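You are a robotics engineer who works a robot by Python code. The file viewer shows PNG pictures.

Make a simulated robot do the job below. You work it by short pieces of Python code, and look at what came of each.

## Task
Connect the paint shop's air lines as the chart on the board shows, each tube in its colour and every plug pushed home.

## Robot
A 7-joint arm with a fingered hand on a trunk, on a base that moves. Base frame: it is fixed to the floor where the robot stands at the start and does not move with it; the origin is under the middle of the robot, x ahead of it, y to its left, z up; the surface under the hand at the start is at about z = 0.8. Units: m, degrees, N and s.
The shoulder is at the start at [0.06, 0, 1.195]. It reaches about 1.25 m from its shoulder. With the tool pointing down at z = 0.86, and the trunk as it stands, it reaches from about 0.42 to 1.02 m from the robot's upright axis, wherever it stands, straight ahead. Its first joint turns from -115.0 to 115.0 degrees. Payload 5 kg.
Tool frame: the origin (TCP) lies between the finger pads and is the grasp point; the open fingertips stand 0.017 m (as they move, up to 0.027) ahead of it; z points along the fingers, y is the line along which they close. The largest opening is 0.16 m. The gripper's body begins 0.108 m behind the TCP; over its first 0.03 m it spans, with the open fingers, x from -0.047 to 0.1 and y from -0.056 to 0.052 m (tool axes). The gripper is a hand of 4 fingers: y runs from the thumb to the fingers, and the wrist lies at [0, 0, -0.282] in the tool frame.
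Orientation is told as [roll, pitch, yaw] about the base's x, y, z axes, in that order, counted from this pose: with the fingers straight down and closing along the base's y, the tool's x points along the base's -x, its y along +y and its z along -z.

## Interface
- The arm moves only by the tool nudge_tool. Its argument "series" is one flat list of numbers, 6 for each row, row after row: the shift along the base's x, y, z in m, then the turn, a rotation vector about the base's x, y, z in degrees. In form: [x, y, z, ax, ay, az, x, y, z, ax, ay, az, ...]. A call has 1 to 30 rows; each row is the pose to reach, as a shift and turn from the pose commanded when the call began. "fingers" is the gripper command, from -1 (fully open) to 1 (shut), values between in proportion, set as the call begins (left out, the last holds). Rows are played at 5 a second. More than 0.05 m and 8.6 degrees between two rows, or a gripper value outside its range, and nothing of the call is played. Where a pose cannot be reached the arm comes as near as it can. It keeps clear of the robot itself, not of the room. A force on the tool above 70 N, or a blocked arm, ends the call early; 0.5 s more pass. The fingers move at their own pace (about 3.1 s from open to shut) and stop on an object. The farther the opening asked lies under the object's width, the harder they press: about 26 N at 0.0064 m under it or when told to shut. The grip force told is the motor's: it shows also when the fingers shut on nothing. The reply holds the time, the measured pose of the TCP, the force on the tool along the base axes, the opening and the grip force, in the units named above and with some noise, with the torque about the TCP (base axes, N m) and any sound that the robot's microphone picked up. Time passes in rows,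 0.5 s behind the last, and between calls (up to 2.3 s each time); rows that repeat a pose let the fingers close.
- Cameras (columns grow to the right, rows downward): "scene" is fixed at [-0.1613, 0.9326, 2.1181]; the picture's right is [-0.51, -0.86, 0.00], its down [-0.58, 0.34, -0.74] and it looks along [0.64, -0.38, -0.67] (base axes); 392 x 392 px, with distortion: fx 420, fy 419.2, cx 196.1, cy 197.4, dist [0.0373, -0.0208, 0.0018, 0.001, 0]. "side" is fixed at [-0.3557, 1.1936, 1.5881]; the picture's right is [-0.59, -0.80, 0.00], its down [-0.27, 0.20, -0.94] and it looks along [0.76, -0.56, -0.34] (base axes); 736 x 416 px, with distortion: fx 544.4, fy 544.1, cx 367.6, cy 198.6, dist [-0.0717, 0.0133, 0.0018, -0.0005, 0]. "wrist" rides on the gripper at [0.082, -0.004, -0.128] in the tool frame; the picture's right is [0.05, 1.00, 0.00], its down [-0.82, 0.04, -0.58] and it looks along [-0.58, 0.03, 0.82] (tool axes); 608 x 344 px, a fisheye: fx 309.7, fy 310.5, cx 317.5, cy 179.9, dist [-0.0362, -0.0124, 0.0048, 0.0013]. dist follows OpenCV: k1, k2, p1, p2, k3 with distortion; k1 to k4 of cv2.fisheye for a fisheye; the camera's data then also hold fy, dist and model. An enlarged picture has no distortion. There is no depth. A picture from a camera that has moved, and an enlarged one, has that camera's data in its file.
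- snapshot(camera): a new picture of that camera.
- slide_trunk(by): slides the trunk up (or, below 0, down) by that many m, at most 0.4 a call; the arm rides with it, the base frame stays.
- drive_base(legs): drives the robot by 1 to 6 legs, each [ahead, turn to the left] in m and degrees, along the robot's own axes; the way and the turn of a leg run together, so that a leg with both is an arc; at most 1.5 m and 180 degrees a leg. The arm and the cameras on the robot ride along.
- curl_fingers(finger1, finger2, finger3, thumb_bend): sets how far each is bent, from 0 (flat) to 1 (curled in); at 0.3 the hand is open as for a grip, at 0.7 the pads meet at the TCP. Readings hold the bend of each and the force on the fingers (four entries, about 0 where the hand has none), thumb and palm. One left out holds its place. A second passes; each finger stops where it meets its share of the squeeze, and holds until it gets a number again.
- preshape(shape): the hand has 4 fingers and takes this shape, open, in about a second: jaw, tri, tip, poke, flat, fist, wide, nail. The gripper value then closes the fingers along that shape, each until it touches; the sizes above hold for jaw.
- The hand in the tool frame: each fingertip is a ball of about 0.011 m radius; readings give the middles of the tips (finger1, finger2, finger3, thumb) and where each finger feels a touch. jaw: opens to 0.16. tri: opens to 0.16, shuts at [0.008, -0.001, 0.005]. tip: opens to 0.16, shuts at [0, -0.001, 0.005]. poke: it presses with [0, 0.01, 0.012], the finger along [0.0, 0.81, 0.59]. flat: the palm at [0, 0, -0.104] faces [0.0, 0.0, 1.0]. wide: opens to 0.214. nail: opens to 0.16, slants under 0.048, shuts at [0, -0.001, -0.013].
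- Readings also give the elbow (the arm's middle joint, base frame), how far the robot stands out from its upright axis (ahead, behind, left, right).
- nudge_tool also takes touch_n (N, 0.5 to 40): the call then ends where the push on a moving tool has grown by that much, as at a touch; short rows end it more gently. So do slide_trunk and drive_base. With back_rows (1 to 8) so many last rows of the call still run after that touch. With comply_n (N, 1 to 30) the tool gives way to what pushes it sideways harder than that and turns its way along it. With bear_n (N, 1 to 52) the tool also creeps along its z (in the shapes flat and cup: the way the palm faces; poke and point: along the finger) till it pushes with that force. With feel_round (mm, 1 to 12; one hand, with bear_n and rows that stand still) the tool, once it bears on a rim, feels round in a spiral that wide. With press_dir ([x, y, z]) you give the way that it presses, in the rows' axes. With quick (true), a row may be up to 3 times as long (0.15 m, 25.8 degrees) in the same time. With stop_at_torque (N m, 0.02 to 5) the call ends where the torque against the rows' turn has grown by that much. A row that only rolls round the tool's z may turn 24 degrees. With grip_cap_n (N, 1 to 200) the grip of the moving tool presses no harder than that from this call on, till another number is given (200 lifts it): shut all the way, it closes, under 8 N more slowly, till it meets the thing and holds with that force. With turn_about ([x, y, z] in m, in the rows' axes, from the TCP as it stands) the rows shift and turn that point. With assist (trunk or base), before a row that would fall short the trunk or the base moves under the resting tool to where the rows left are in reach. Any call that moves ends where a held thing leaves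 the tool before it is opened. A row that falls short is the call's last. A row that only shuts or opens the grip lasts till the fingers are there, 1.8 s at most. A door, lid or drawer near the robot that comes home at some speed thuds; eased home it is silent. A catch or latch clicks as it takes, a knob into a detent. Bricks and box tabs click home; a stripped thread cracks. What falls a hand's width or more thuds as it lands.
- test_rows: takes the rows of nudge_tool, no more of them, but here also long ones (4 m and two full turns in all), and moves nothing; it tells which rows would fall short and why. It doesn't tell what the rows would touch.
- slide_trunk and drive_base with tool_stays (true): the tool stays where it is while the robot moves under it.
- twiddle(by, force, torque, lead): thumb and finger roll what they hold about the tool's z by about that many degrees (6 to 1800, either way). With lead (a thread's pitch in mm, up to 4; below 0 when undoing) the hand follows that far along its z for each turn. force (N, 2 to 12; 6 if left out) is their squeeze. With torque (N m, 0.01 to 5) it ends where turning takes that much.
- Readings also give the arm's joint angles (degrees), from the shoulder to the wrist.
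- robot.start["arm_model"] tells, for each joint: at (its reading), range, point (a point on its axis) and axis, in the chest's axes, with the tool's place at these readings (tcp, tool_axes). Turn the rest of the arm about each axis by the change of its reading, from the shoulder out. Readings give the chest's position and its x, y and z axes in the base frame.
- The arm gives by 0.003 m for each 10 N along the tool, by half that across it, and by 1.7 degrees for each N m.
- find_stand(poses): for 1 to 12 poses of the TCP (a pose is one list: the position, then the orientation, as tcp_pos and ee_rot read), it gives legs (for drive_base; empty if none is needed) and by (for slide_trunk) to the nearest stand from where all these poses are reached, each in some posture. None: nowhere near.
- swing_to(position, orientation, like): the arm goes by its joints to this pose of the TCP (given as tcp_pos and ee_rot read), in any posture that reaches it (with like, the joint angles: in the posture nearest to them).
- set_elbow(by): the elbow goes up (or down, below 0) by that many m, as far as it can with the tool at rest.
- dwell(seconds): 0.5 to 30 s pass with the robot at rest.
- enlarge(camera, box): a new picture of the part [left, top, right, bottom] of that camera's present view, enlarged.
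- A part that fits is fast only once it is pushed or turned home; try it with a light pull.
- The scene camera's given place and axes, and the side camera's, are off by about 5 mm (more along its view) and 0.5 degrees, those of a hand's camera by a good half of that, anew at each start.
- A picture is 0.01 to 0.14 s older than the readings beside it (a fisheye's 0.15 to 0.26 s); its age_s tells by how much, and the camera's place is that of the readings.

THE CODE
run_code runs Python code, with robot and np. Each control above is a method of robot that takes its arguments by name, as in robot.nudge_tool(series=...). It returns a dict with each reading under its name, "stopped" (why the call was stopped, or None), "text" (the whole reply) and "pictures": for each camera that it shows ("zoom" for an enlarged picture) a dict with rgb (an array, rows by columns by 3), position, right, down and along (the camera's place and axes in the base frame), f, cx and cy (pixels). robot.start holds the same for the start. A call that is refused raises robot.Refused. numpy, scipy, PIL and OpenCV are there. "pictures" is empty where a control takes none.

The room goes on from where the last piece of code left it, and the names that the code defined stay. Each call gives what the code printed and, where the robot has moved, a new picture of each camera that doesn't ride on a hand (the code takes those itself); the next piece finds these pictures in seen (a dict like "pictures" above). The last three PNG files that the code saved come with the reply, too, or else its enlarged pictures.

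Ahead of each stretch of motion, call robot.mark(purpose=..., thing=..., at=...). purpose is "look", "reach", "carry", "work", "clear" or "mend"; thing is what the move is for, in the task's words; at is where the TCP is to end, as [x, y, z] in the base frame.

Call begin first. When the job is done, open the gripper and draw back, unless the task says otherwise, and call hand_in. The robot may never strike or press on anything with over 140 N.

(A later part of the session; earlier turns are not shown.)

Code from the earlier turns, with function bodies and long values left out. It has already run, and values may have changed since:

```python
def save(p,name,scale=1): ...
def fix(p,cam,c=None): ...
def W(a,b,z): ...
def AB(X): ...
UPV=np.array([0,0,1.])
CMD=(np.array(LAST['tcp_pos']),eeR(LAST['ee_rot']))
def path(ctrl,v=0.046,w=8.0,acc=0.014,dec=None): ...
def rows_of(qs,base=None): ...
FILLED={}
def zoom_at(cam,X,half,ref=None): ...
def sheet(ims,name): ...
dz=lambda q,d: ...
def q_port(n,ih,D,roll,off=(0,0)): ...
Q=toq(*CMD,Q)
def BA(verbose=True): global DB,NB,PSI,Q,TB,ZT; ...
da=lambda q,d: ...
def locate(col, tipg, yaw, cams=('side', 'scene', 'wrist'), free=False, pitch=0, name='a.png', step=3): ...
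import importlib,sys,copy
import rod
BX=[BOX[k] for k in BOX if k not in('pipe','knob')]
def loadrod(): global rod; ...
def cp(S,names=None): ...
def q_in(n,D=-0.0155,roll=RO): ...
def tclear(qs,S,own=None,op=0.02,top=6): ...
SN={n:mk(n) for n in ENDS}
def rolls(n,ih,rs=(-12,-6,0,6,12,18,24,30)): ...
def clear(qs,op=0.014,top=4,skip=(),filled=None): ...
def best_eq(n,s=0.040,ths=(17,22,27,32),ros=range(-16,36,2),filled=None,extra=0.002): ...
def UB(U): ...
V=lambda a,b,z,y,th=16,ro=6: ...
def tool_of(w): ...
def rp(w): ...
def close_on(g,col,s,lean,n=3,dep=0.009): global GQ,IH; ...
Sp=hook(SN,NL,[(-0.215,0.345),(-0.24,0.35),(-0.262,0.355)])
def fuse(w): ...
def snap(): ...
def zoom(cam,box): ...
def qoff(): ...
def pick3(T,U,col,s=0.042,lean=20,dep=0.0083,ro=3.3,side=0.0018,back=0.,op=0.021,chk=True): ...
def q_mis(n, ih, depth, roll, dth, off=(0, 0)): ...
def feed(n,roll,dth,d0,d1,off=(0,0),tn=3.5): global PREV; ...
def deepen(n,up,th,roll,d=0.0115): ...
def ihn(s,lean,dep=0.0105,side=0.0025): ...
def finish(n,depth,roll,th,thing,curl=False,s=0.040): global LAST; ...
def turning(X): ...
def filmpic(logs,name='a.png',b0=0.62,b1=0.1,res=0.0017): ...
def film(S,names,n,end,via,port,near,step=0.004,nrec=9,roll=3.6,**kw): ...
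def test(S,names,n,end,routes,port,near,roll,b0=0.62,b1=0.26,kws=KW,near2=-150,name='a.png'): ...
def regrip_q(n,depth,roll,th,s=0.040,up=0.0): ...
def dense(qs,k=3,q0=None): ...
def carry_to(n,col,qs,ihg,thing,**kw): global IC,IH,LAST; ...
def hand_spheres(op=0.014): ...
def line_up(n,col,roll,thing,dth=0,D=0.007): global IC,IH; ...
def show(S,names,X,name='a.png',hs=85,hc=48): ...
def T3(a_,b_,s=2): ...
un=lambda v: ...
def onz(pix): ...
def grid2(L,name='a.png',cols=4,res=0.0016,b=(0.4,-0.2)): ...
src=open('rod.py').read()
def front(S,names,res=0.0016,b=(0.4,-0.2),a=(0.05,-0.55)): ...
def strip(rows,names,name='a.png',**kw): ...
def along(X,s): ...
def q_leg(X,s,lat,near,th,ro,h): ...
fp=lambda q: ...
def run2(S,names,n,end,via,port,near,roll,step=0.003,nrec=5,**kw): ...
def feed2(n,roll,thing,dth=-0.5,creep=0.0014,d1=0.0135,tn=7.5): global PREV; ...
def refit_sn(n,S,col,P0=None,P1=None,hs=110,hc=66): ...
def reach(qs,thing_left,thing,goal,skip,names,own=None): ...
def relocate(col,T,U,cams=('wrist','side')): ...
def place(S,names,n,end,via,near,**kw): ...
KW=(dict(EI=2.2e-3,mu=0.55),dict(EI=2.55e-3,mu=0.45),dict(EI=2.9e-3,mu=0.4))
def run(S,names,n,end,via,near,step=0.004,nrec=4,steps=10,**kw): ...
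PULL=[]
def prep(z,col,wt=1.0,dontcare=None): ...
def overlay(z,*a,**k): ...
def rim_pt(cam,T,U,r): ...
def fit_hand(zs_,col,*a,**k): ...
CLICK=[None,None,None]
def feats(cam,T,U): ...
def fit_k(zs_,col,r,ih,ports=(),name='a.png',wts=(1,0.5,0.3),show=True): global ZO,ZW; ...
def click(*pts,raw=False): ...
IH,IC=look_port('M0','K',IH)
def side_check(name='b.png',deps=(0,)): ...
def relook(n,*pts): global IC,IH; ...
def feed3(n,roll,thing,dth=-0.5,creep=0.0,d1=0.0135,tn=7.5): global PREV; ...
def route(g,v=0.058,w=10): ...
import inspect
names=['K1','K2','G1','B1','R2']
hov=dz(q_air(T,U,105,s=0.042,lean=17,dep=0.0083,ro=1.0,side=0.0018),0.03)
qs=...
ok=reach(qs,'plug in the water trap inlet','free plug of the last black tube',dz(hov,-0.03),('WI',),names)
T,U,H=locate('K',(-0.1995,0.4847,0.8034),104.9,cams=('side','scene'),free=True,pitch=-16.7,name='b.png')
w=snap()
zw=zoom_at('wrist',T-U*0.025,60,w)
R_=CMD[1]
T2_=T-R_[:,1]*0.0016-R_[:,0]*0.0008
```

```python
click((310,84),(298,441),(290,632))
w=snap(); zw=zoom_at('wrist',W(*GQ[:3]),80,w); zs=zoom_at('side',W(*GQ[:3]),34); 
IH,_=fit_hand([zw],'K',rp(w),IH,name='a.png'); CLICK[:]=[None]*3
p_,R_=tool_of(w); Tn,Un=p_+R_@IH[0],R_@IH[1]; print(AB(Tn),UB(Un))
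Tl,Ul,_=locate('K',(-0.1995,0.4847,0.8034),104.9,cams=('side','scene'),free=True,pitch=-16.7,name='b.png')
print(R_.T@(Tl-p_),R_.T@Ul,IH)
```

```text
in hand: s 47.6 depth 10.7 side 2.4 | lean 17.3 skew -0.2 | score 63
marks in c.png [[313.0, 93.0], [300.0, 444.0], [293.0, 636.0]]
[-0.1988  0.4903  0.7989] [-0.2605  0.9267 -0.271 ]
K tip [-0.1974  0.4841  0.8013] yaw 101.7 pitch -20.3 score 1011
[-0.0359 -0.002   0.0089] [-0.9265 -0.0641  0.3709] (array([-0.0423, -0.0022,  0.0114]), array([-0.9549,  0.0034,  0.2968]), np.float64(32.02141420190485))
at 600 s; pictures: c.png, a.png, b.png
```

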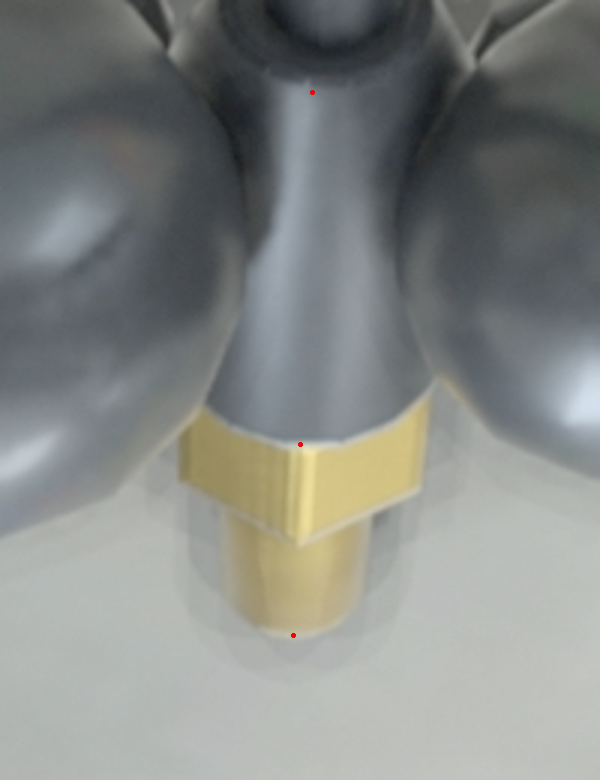

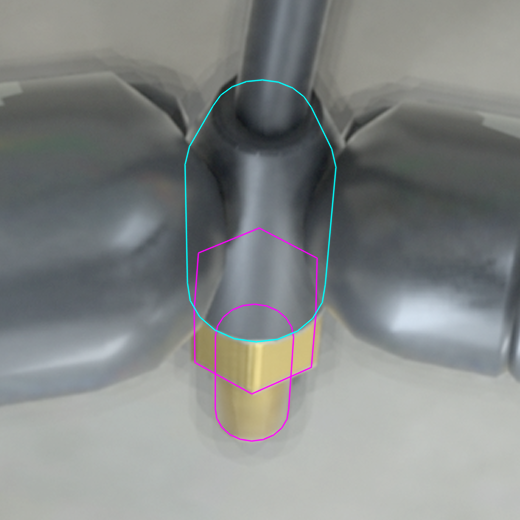

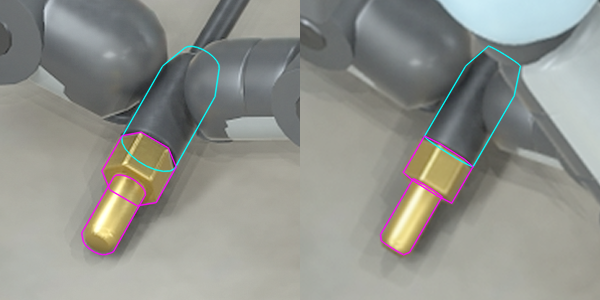

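```python
ihg=ihn(0.042,16)
rolls('AS',ihg,rs=(-12,-6,0,6,12,18)); best_eq('AS',ths=(22,27))
print(dir(SN['K1'])); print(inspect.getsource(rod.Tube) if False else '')
import os; print(os.listdir('.'))
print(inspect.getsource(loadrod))
```

```text
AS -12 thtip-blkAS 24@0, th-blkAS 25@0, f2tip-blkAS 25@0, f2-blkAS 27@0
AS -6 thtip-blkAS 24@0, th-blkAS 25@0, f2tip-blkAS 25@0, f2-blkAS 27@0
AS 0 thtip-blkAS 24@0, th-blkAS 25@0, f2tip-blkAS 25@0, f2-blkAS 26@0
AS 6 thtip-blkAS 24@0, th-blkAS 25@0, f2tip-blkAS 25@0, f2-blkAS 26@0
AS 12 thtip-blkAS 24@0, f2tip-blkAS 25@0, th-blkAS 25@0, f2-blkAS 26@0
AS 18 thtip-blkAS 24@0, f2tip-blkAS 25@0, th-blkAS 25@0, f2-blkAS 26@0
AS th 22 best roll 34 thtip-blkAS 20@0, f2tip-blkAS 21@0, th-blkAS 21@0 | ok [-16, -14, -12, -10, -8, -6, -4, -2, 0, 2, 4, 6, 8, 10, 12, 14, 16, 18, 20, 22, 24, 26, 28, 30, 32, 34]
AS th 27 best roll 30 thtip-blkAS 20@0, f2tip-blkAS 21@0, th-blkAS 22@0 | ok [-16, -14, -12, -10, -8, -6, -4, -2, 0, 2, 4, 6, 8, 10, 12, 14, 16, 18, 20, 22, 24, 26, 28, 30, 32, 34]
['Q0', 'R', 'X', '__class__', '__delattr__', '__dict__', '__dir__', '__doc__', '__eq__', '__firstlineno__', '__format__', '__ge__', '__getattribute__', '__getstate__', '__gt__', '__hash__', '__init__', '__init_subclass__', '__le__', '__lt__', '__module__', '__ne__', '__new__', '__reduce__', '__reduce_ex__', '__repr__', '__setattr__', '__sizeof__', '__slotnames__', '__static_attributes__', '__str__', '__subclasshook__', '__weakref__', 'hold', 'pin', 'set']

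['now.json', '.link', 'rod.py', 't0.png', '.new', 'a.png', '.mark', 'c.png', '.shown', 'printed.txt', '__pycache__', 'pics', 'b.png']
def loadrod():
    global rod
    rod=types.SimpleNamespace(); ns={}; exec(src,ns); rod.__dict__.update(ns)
at 600 s; pictures: none, as the robot has not moved
```

```python
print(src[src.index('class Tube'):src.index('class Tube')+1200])
SN['K1'].pin={}; SN['K1'].hold(1); SN['K2'].hold(0); SN['K2'].hold(1)
nm2=['K1','K2']; rows=[]
for via in ([(-0.26,0.45,0.87,105),(-0.33,0.45,0.94,95),(-0.32,0.46,1.06,50),(-0.2,0.46,1.08,8)],):
    for kw in KW[:3:2]:
        S_,F,nq=run(SN,nm2,'K1',0,list(via)+[(*q_in('AS',D,3)[:4],3) for D in(0.07,0.02,-0.0155,-0.0155)],105,step=0.003,nrec=6,steps=15,**kw); rows.append(F); print(nq,PULL)
strip(rows,nm2,b=(0.58,0.2),res=0.002)
```

```text
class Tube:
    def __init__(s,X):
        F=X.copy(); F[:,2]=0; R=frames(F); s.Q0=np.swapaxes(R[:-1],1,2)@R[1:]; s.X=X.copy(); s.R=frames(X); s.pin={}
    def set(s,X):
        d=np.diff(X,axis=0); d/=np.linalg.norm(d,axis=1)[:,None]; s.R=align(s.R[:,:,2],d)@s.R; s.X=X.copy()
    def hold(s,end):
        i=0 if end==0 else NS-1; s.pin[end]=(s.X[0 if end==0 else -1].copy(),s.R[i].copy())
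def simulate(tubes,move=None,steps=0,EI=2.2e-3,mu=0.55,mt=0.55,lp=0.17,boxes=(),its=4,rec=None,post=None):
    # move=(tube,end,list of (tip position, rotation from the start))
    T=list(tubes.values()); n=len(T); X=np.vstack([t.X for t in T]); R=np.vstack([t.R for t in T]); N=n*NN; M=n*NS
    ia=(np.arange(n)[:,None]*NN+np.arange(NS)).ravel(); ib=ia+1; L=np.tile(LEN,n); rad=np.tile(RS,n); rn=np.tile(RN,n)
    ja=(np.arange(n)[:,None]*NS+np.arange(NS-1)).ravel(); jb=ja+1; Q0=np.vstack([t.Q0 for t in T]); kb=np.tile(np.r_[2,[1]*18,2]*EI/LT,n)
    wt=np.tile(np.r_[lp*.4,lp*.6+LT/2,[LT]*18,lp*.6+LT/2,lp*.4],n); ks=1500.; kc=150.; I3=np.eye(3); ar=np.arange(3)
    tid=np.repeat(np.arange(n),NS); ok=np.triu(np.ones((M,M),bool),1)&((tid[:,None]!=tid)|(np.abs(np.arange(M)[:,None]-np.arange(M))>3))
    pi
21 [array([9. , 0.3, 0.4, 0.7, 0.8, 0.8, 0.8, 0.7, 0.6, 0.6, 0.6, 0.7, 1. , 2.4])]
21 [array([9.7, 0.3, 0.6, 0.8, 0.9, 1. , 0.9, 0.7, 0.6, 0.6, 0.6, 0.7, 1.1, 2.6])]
at 600 s; pictures: a.png
```

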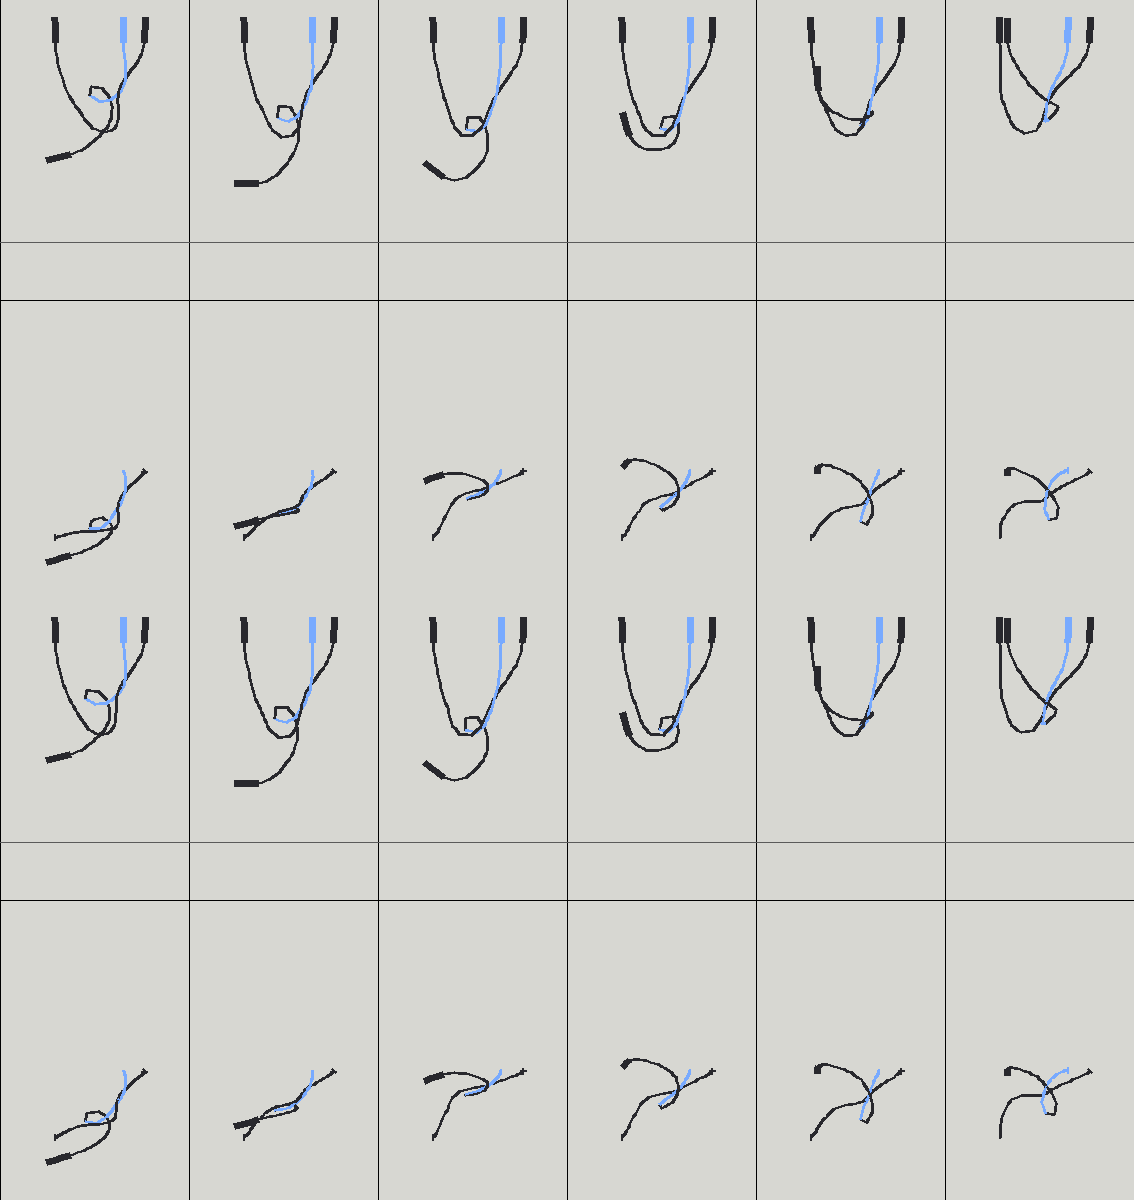

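```python
for nme in ('S4','S5','S6','S7','S_','Sa','Sb','Sp'):
    t=globals()[nme]['K1']; print(nme,list(t.pin),np.round(t.X[0],3),np.round(t.X[-1],3), list(globals()[nme]['K2'].pin))
```

```text
S4 [1] [-0.2    0.485  0.803] [0.015 0.334 1.05 ] []
S5 [1] [-0.2    0.485  0.803] [0.015 0.334 1.05 ] []
S6 [1] [-0.2    0.485  0.803] [0.015 0.334 1.05 ] []
S7 [1] [-0.2    0.485  0.803] [0.015 0.334 1.05 ] []
S_ [1, 0] [0.013 0.455 1.038] [0.015 0.334 1.05 ] [1, 0]
Sa [1] [-0.2    0.485  0.803] [0.015 0.334 1.05 ] []
Sb [1] [-0.2    0.485  0.803] [0.015 0.334 1.05 ] []
Sp [] [-0.344  0.27   0.806] [-0.351  0.307  0.807] []
at 600 s; pictures: none, as the robot has not moved
```

```python
Sx=dict(SN); Sx['K1']=copy.deepcopy(Sp['K1']); rows=[]
Xobs=SN['K1'].X.copy()
via=[(-0.385,0.31,0.87,-180),(-0.42,0.35,1.02,-135),(-0.37,0.43,1.23,-60,3,20),(-0.33,0.475,1.33,10,3,20),(-0.24,0.39,1.14,5,-15)]
Sy,F,nq=run(Sx,nm2,'K1',1,via+[(*q_in('WI',D,-43)[:4],-43) for D in(0.07,0.02,-0.0155,-0.0155)],-186,step=0.004,nrec=3,steps=20,**KW[1])
print(np.round(Sy['K1'].X[::3],3))
Sy['K1'].set(Xobs); Sy['K1'].pin={}; Sy['K1'].hold(1); Sy['K2']=SN['K2']
sub=cp(Sy,nm2); rod.simulate(sub,steps=20,boxes=BX,**KW[1]); print(np.round(sub['K1'].X[::3],3)); print(np.round(Xobs[::3],3))
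rows.append(F+[Sy,sub,sub])
for roll in (3,):
    S_,F,nq=run(Sy,nm2,'K1',0,[(-0.26,0.45,0.87,105),(-0.33,0.45,0.94,95),(-0.32,0.46,1.06,50),(-0.2,0.46,1.08,8)]+[(*q_in('AS',D,roll)[:4],roll) for D in(0.07,0.02,-0.0155,-0.0155)],105,step=0.003,nrec=6,steps=15,**KW[1]); rows.append(F); print(nq,PULL)
strip(rows,nm2,b=(0.58,0.2),res=0.002)
```

```text
[[-0.282  0.467  0.805]
 [-0.224  0.393  0.832]
 [-0.19   0.333  0.853]
 [-0.169  0.269  0.878]
 [-0.155  0.258  0.937]
 [-0.128  0.306  0.983]
 [-0.08   0.324  1.034]
 [ 0.015  0.33   1.052]]
[[-0.199  0.485  0.805]
 [-0.178  0.394  0.833]
 [-0.171  0.326  0.857]
 [-0.171  0.26   0.886]
 [-0.159  0.253  0.945]
 [-0.128  0.305  0.985]
 [-0.08   0.328  1.033]
 [ 0.015  0.334  1.05 ]]
[[-0.2    0.485  0.803]
 [-0.186  0.399  0.842]
 [-0.178  0.338  0.875]
 [-0.188  0.275  0.902]
 [-0.18   0.258  0.958]
 [-0.15   0.304  1.   ]
 [-0.084  0.329  1.038]
 [ 0.015  0.334  1.05 ]]
21 [array([0.2, 0.3, 0.3, 0.4, 0.4, 0.5, 0.6, 0.6, 0.6, 0.6, 0.5, 0.5, 0.5, 1.6])]
at 600 s; pictures: a.png
```

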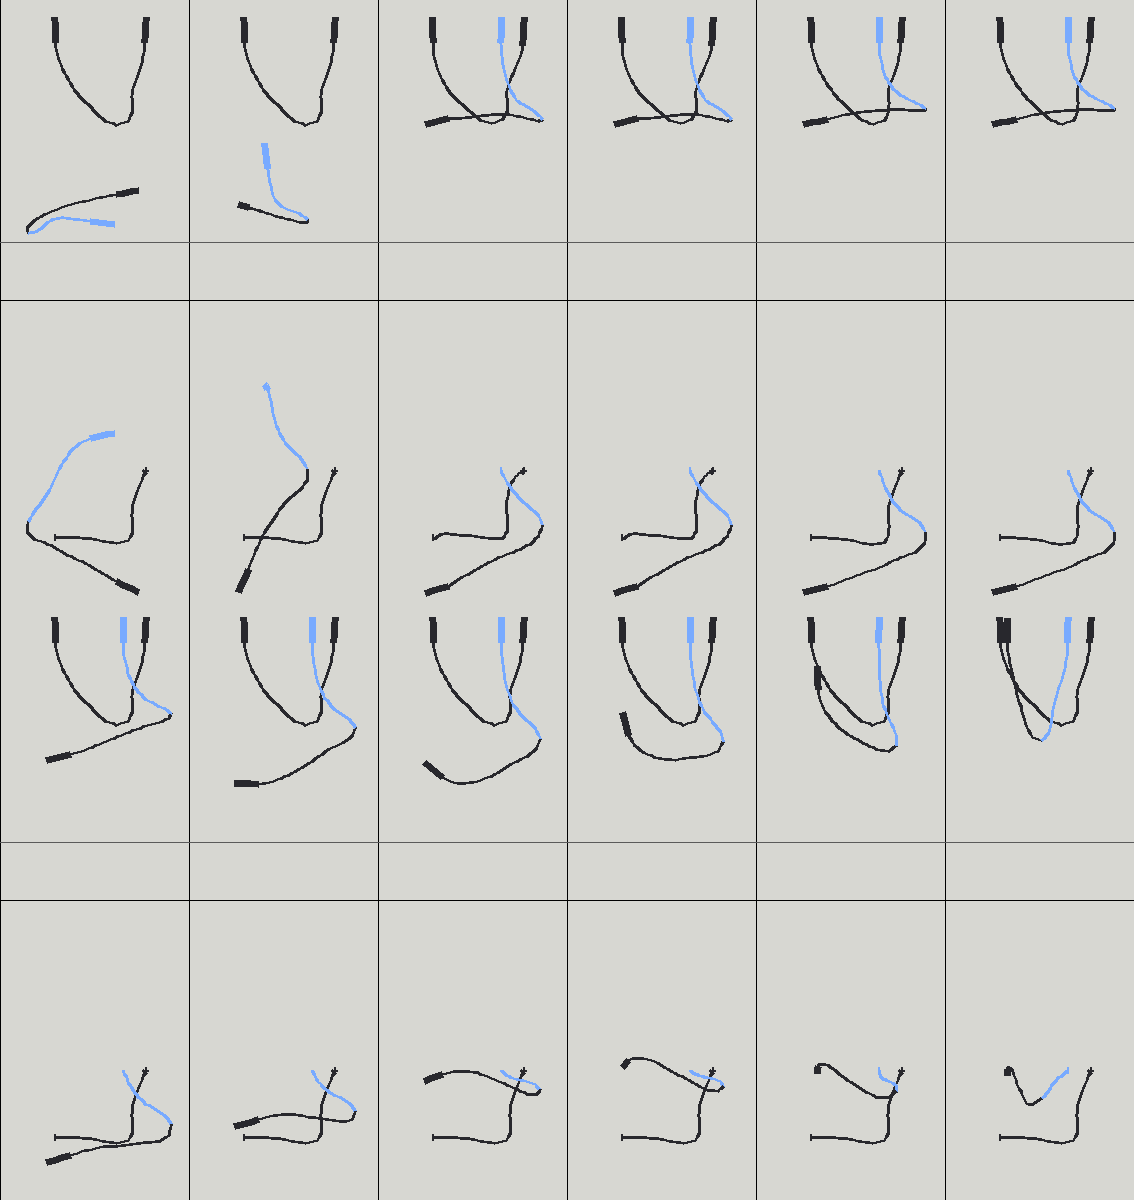

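```python
SN['K1']=Sy['K1']; SK_end=S_
pre=q_port('AS',ihg,0.012,3)
qs=path([Q,Q+[-0.015,0,0.018,0,0,0],V(-0.28,0.445,0.875,105,5,2),V(-0.33,0.445,0.97,85,12,3),V(-0.30,0.455,1.07,30,17,3),V(-0.17,0.457,1.068,2,16,3),da(dz(pre,0.003),-0.035),pre],v=0.046,w=8.2,acc=0.012,dec=0.008)
print(len(qs),clear(dense(qs),0.006,4),'|',tclear(dense(qs)[8:],{k:SN[k] for k in ['K2','G1','B1']},None,0.006,4))
t=robot.test_rows(series=rows_of(qs))['text']; print(t[:100])
if t.startswith('every') and len(qs)<=29: r=carry_to('AS','K',qs,ihg,'last black tube to the air supply outlet',fingers=1.0)
```

```text
22 f1-table -3@0, f3-table -2@0, thtip-table 13@0, f2tip-table 13@0 | 
every row is in reach
fingertips at the last pose, as now bent (base frame): [[0.64, 0.774, 1.046], 
t 604.9 stop: None | q [-0.053   0.4569  1.0605] [ 0.2 16.1  2.8] | F(a,b,z) [-0.3  1.  -0.9] | op 0.0043 grip 11.7 | J [-49.2, 52.2, -1.2, 62.3, -6.9, 50.5, -53.7]
    touch: [-, [-0.0034, 0.0057, -0.0038], -, [-0.0024, -0.0071, -0.0057]]
    joints allow a turn about the tool's z of: [250.0, -140.0]
[0.0, 10.4, 0.0, 0.1, 10.3, 0.0]
reg [] mm [0. 0. 0.] deg [0. 0. 0.] res -1.0
in hand: s 45.9 depth 9.5 side 2.1 | lean 16.4 skew -0.3 | score 42
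marks in c.png [[311.0, 108.0], [300.0, 441.0], [294.0, 624.0]]
tip from port (a,b,z) mm [-7.   0.7  0.6] yaw 0.5 pitch -0.3 | tool seen - cmd mm [ 1.2 -0.1 -0.2]
at 605 s; pictures: scene, side, c.png, a.png
```

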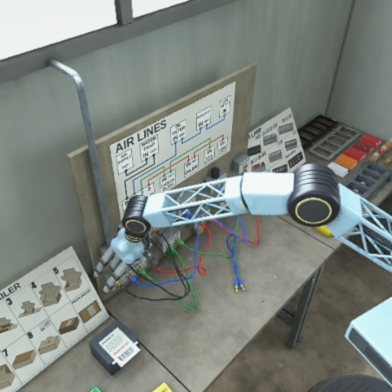

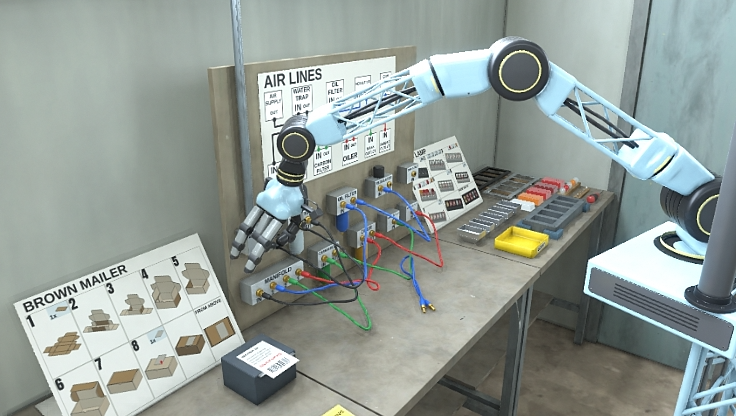

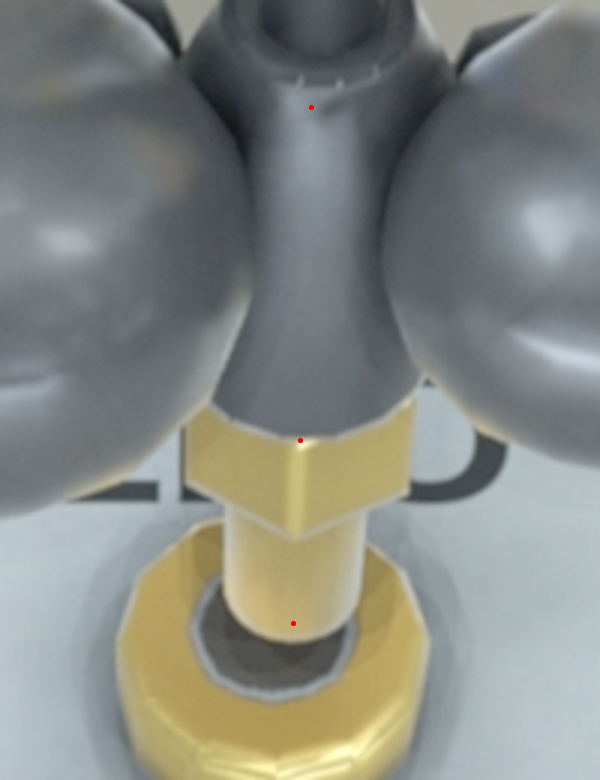

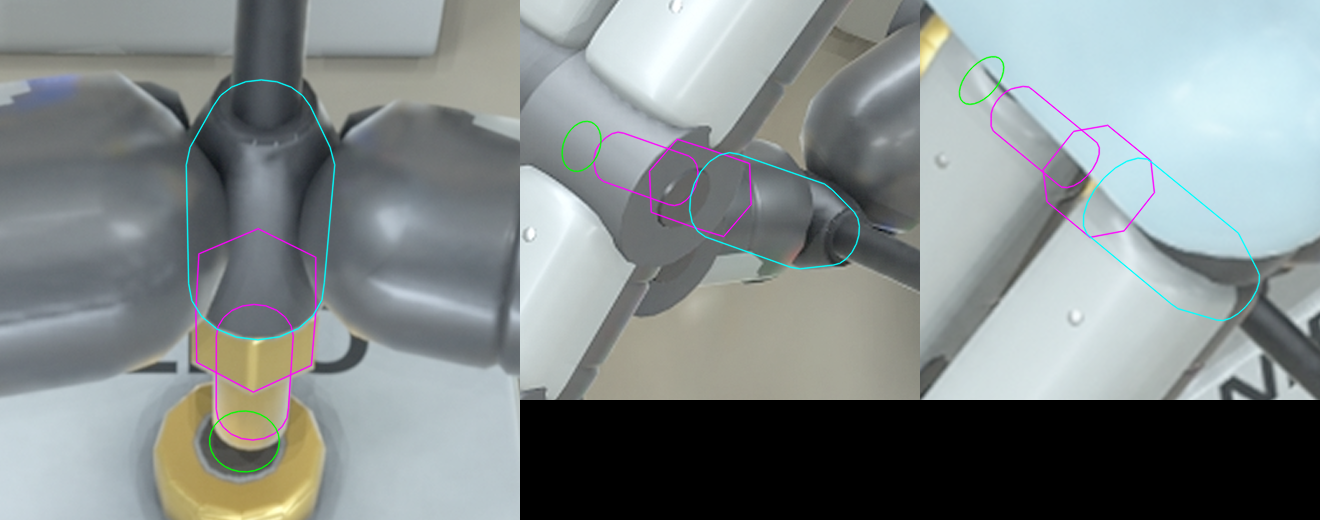

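```python
relook('AS',(310,92),(298,441),(293,643))
```

```text
reg [] mm [0. 0. 0.] deg [0. 0. 0.] res -1.0
in hand: s 45.0 depth 9.8 side 2.3 | lean 13.9 skew -0.5 | score 43
marks in c.png [[310.0, 92.0], [299.0, 441.0], [293.0, 640.0]]
tip from port (a,b,z) mm [-7.5  0.5  2.3] yaw 0.5 pitch 2.2 | tool seen - cmd mm [ 1.2 -0.1 -0.2]
centre 424 305 2 mm along the ray -> 400 325
at 605 s; pictures: c.png, a.png, b.png
```

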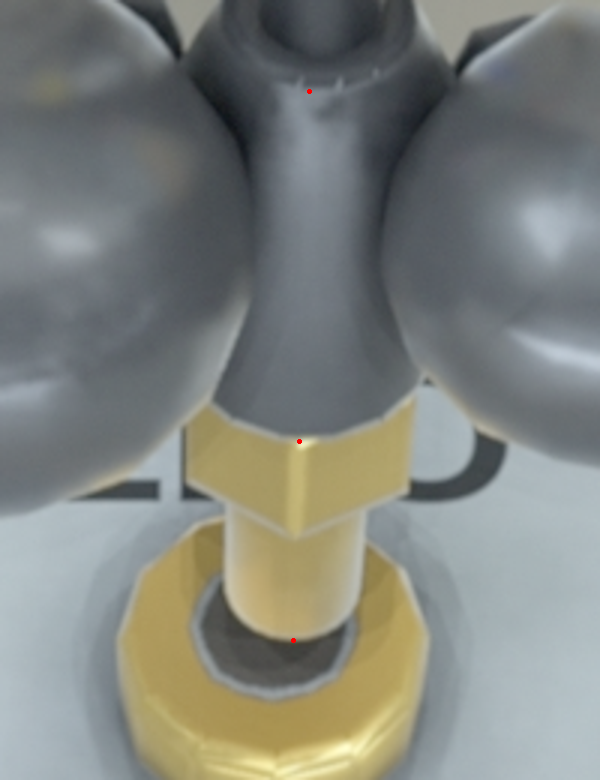

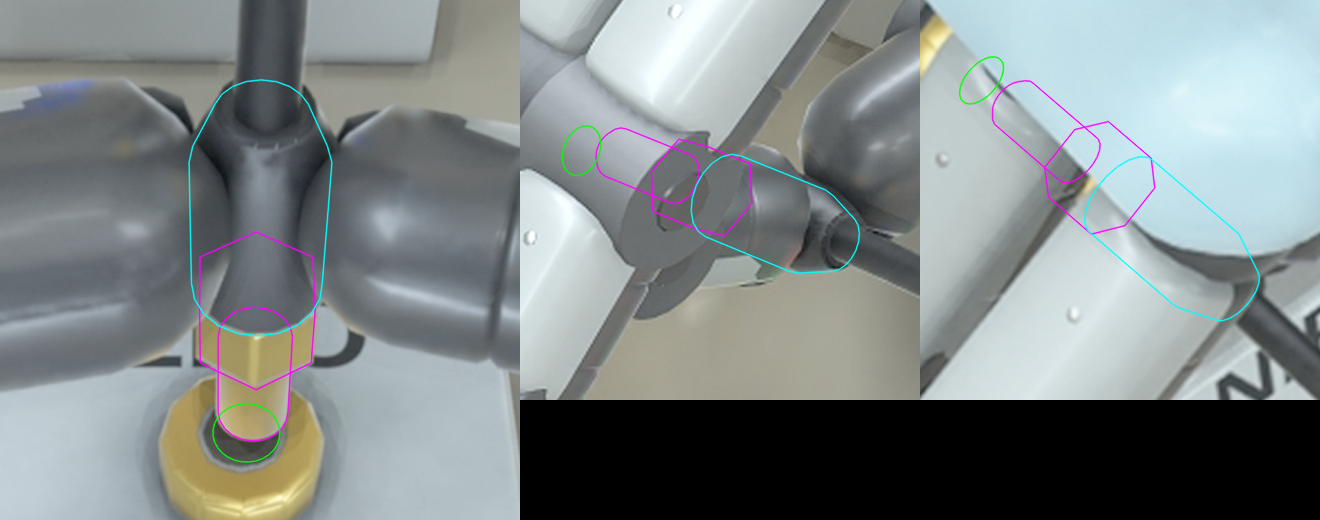

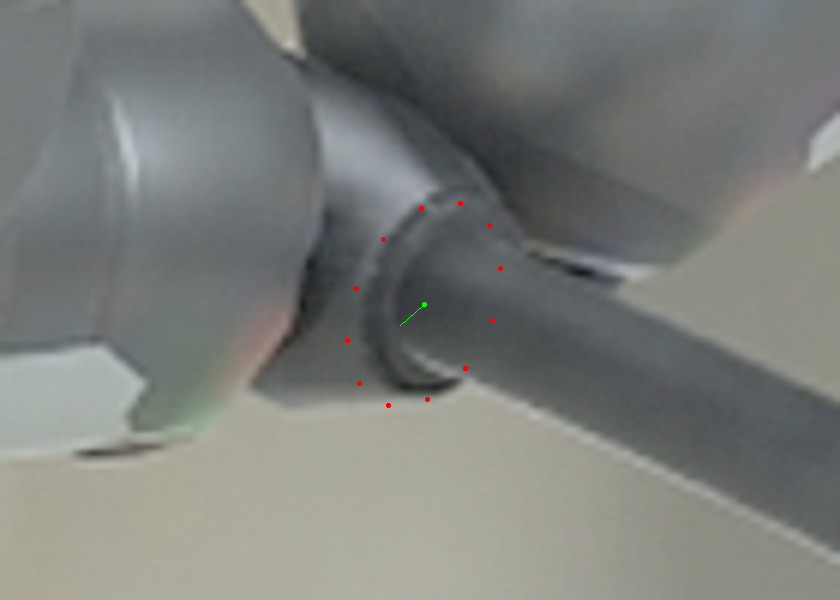

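```python
IC=(IC[0]+CMD[1].T@(TB*0.0005+UPV*0.0002-NB*0.0008),IC[1],IC[2])
r=line_up('AS','K',3,'last black tube into the air supply outlet',dth=0,D=0.008)
```

```text
[-0.0534  0.4571  1.0595 -0.656  13.7976  3.    ] 
t 606.0 stop: None | q [-0.051   0.4571  1.0597] [-0.9 13.9  2.8] | F(a,b,z) [ 0.1 -0.6  0.4] | op 0.0043 grip 11.4 | J [-48.4, 53.4, -0.5, 59.8, -5.9, 53.8, -53.7]
    touch: [-, [-0.0038, 0.006, -0.004], -, [-0.0022, -0.007, -0.005]]
    joints allow a turn about the tool's z of: [250.0, -140.0]
[0.0, 10.4, 0.1, 0.0, 10.2, 0.1]
reg ['AS'] mm [-0.4 -0.4  0. ] deg [ 0.01 -0.01  0.  ] res 0.0
in hand: s 46.9 depth 9.9 side 2.4 | lean 16.6 skew -1.1 | score 62
marks in c.png [[305.0, 112.0], [302.0, 440.0], [300.0, 620.0]]
tip from port (a,b,z) mm [-6.  -0.2 -2.9] yaw 0.2 pitch -2.7 | tool seen - cmd mm [ 1.1  0.2 -0.6]
at 606 s; pictures: scene, side, c.png, a.png
```

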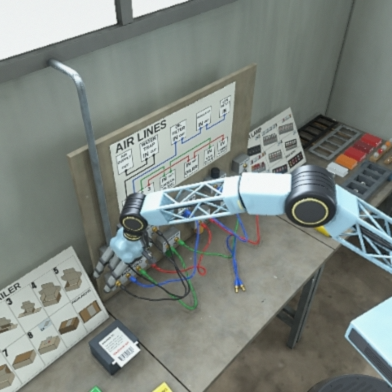

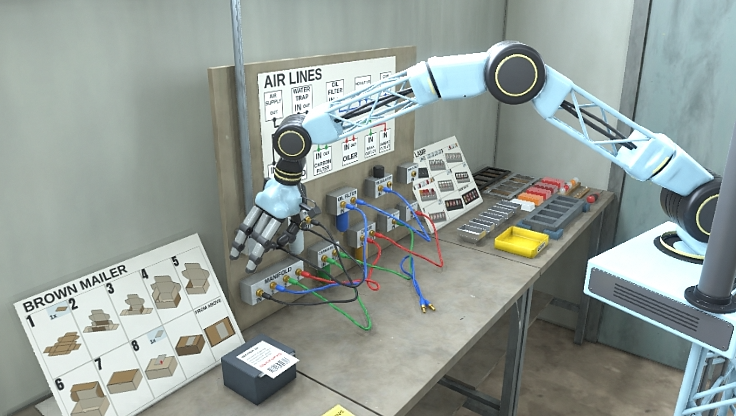

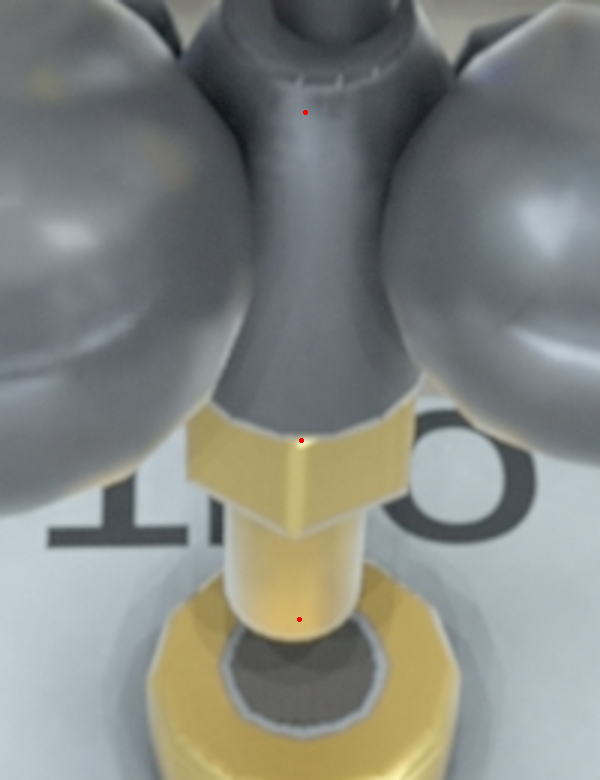

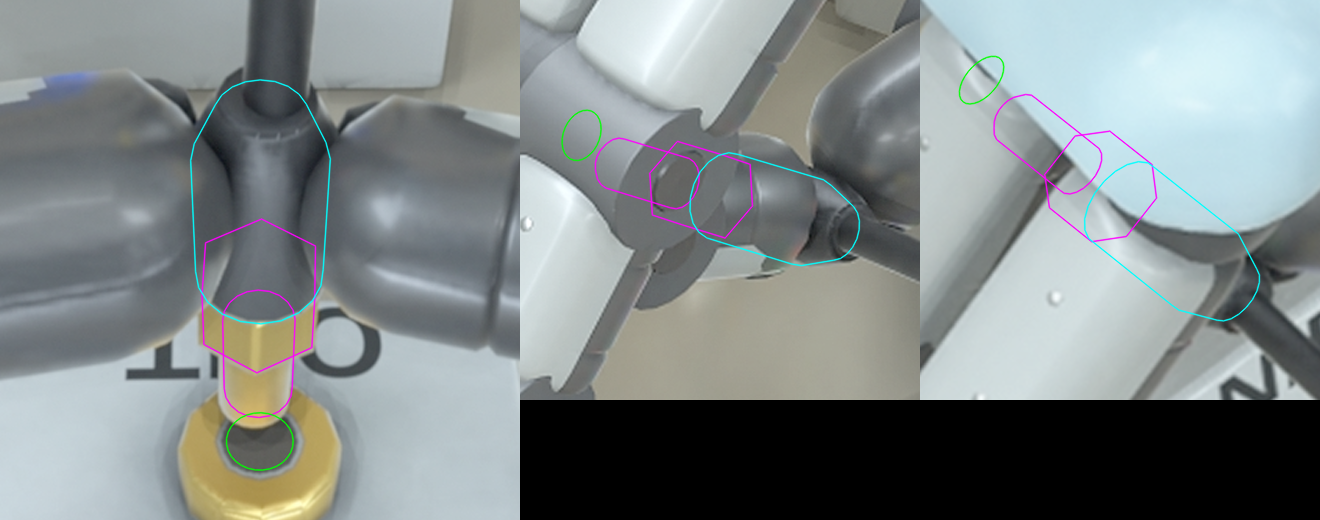

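```python
relook('AS',(311,92),(299,441),(293,643))
```

```text
reg ['AS'] mm [-0.4 -0.4  0. ] deg [ 0.01 -0.01  0.  ] res 0.0
in hand: s 45.4 depth 10.1 side 2.2 | lean 13.6 skew -0.4 | score 59
marks in c.png [[310.0, 90.0], [299.0, 441.0], [293.0, 641.0]]
tip from port (a,b,z) mm [-6.9 -0.6 -0.8] yaw -0.6 pitch 0.2 | tool seen - cmd mm [ 1.1  0.2 -0.6]
centre 424 303 2 mm along the ray -> 401 326
at 606 s; pictures: c.png, a.png, b.png
```

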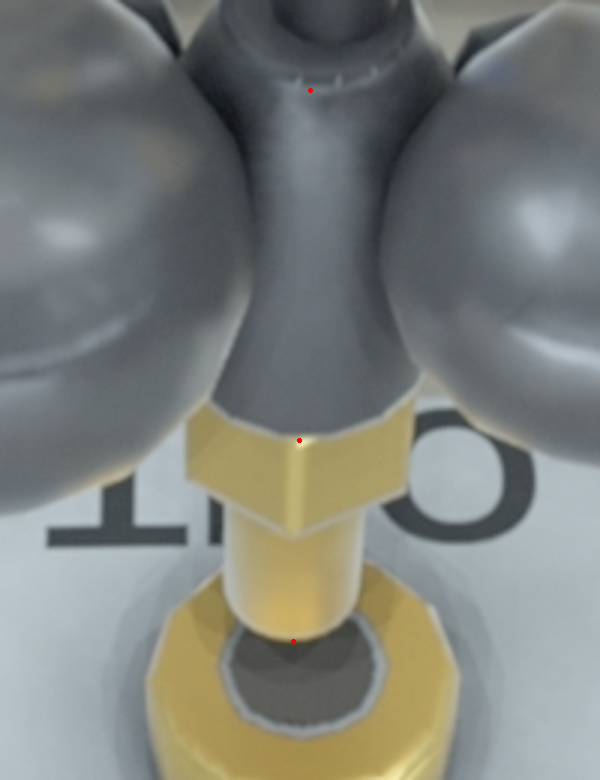

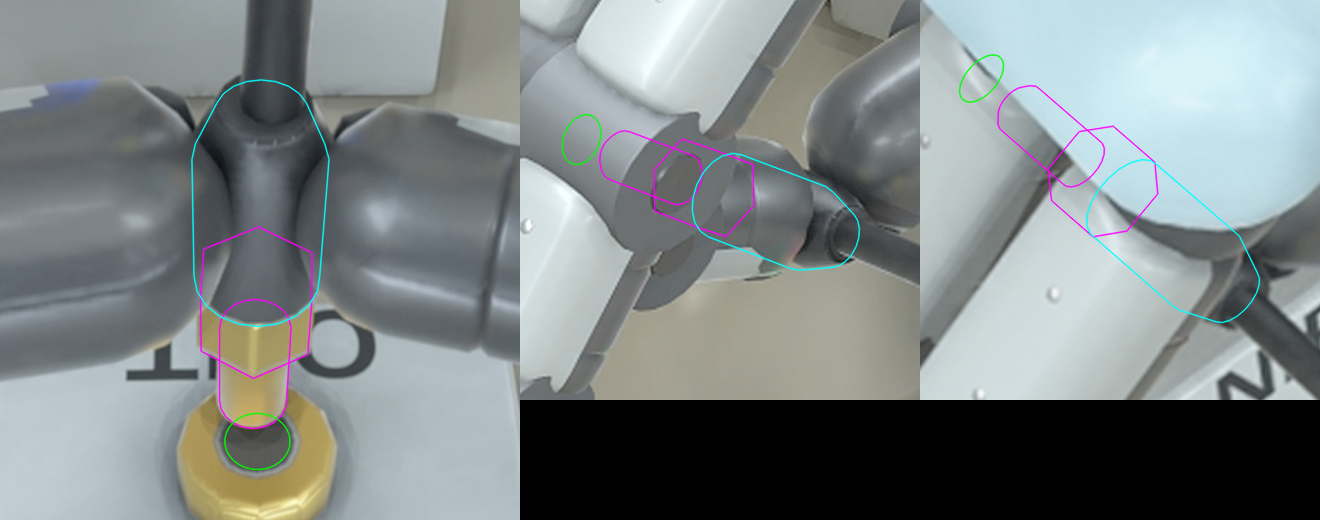

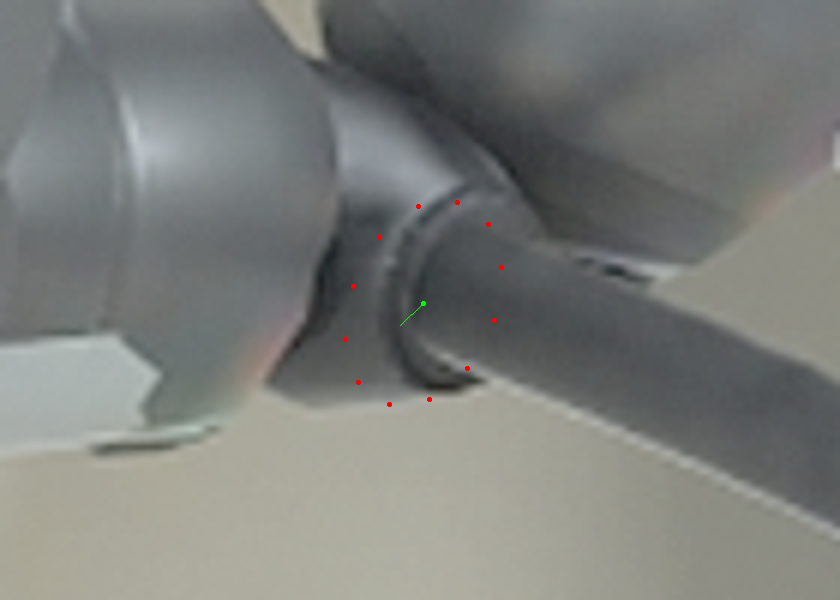

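```python
cor=CMD[1].T@(UPV*0.00105-NB*0.0012); IC=(IC[0]+cor,IC[1],IC[2]); IH=(IH[0]+cor,IH[1],IH[2])
r=feed2('AS',3,'last black tube into the air supply outlet',dth=-0.3,creep=0.0001)
```

```text
D0 0.0081 11 body-pipe 27@10, thtip-blkAS 29@10, th-blkAS 30@10
t 608.6 stop: None | q [-0.0306  0.457   1.0604] [-0.5 13.   2.8] | F(a,b,z) [-4.6 -0.5 -2.2] | op 0.0039 grip 26.4 | J [-47.3, 56.5, 0.3, 53.7, -5.5, 57.4, -55.4]
    touch: [-, [-0.0042, 0.0059, -0.0026], -, [-0.0037, -0.0066, -0.0042]]
    joints allow a turn about the tool's z of: [250.0, -130.0]
[0.1, 20.1, 0.1, 0.0, 21.1, 0.0]
   tip by readings mm [13.3 -0.9  0.8] yaw -0.0 pitch -0.6
at 609 s; pictures: scene, side, b.png
```

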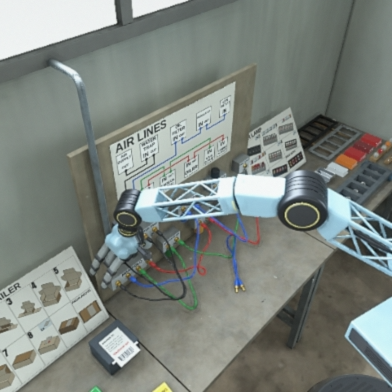

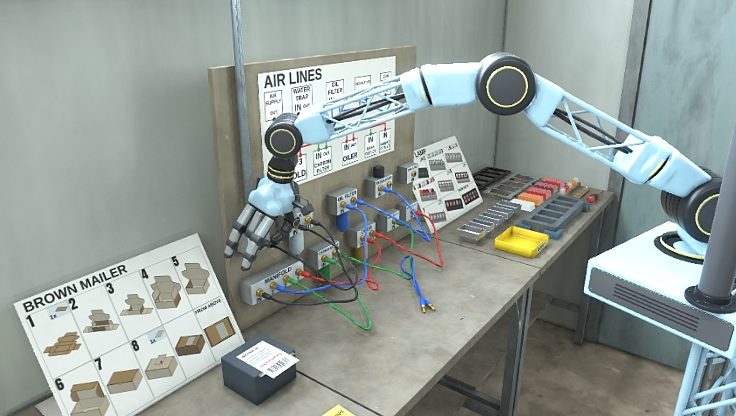

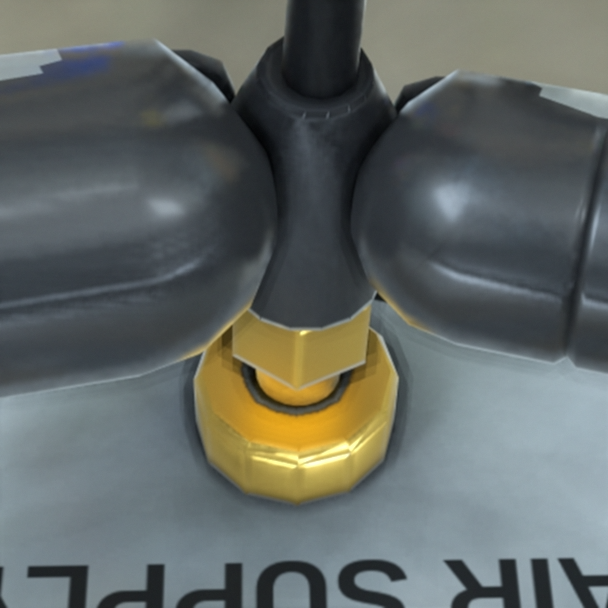

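```python
r=finish('AS',0.010,3,20,'last black tube home in the air supply outlet')
```

```text
offset [ 1.1 -0.1 -0.6]
thtip-blkAS 27@0, f2tip-blkAS 28@0, th-blkAS 29@0 | home thtip-blkAS 20@0, f2tip-blkAS 21@0, th-blkAS 21@0
t 612.0 stop: None | q [-0.0289  0.4578  1.0503] [-0.2 20.   3. ] | F(a,b,z) [ 0.4  0.1 -0.9] | op 0.0201 grip 0.1 | J [-49.6, 53.7, -2.5, 61.5, -8.4, 46.6, -52.1]
    joints allow a turn about the tool's z of: [250.0, -140.0]
t 613.5 stop: None | q [-0.0287  0.4575  1.0498] [-0.1 20.   3. ] | F(a,b,z) [ 0.9 -1.   0.3] | op 0.0072 grip 26.3 | J [-49.6, 53.7, -2.5, 61.5, -8.4, 46.7, -52.2]
    mean force: [0.29, 0.21, -0.01]
    touch: [-, [-0.0001, 0.0057, -0.0135], -, [0.0011, -0.0083, -0.013]]
    joints allow a turn about the tool's z of: [250.0, -140.0]
[0.0, 21.9, 0.1, 0.0, 22.0, 0.0] [0.0004, 0.0123, -0.0127] [0.0, -0.017, -0.0151]
t 615.5 stop: None | q [-0.0211  0.458   1.0498] [-0.2 20.   3. ] | F(a,b,z) [-15.9  -4.8   0.4] | op 0.0079 grip 25.7 | J [-49.3, 55.0, -2.3, 59.2, -8.4, 47.7, -52.5]
    touch: [-, [-0.0016, 0.0045, -0.0133], -, [-0.0004, -0.008, -0.0126]]
    joints allow a turn about the tool's z of: [250.0, -140.0]
    heard: snap
[0.0, 22.7, 0.0, 0.0, 27.5, 0.1]
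t 616.4 stop: None | q [-0.0215  0.4571  1.0503] [-0.1 20.   3.1] | F(a,b,z) [ 5.8 -0.2 -0.2] | op 0.0072 grip 25.8 | J [-49.4, 54.4, -2.4, 60.1, -8.5, 47.2, -52.3]
    touch: [-, [-0.0003, 0.0052, -0.0123], -, [-0.0003, -0.0075, -0.0131]]
    joints allow a turn about the tool's z of: [250.0, -140.0]
SNAPPED
at 616 s; pictures: scene, side, b.png
```

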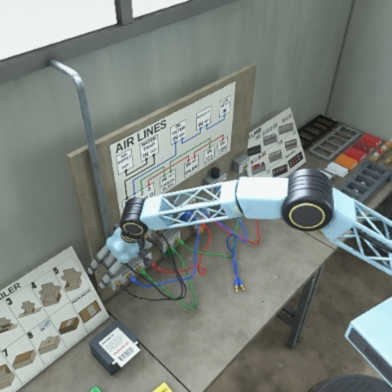

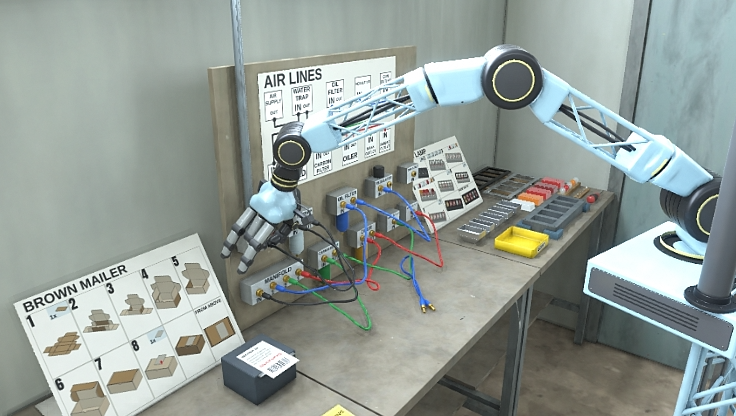

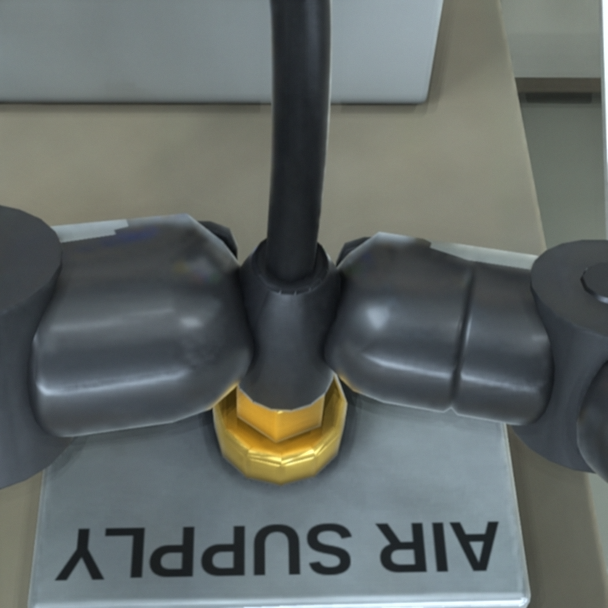

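```python
FILLED['AS']='K'; SN['K1']=SK_end['K1']
X_=W(-0.19,0.04,0.85)
zs,zc=zoom_at('side',X_,80),zoom_at('scene',X_,42); fs,fc=fix(zs,'side'),fix(zc,'scene')
save(zs,'b.png',2); save(zc,'c.png',2)
show(SN,['B3','G2','B2'],X_,hs=100,hc=55)
print(np.round(SN['B3'].X,3))
```

```text
[[-0.278  0.141  0.803]
 [-0.244  0.107  0.816]
 [-0.229  0.091  0.826]
 [-0.213  0.074  0.834]
 [-0.195  0.058  0.84 ]
 [-0.175  0.044  0.845]
 [-0.154  0.031  0.844]
 [-0.134  0.019  0.839]
 [-0.115  0.004  0.835]
 [-0.099 -0.015  0.833]
 [-0.091 -0.037  0.837]
 [-0.105 -0.045  0.852]
 [-0.121 -0.029  0.859]
 [-0.136 -0.009  0.863]
 [-0.15   0.011  0.863]
 [-0.165  0.03   0.861]
 [-0.179  0.049  0.855]
 [-0.192  0.067  0.844]
 [-0.207  0.079  0.829]
 [-0.225  0.091  0.818]
 [-0.248  0.097  0.811]
 [-0.293  0.118  0.806]]
at 616 s; pictures: b.png, c.png, a.png
```

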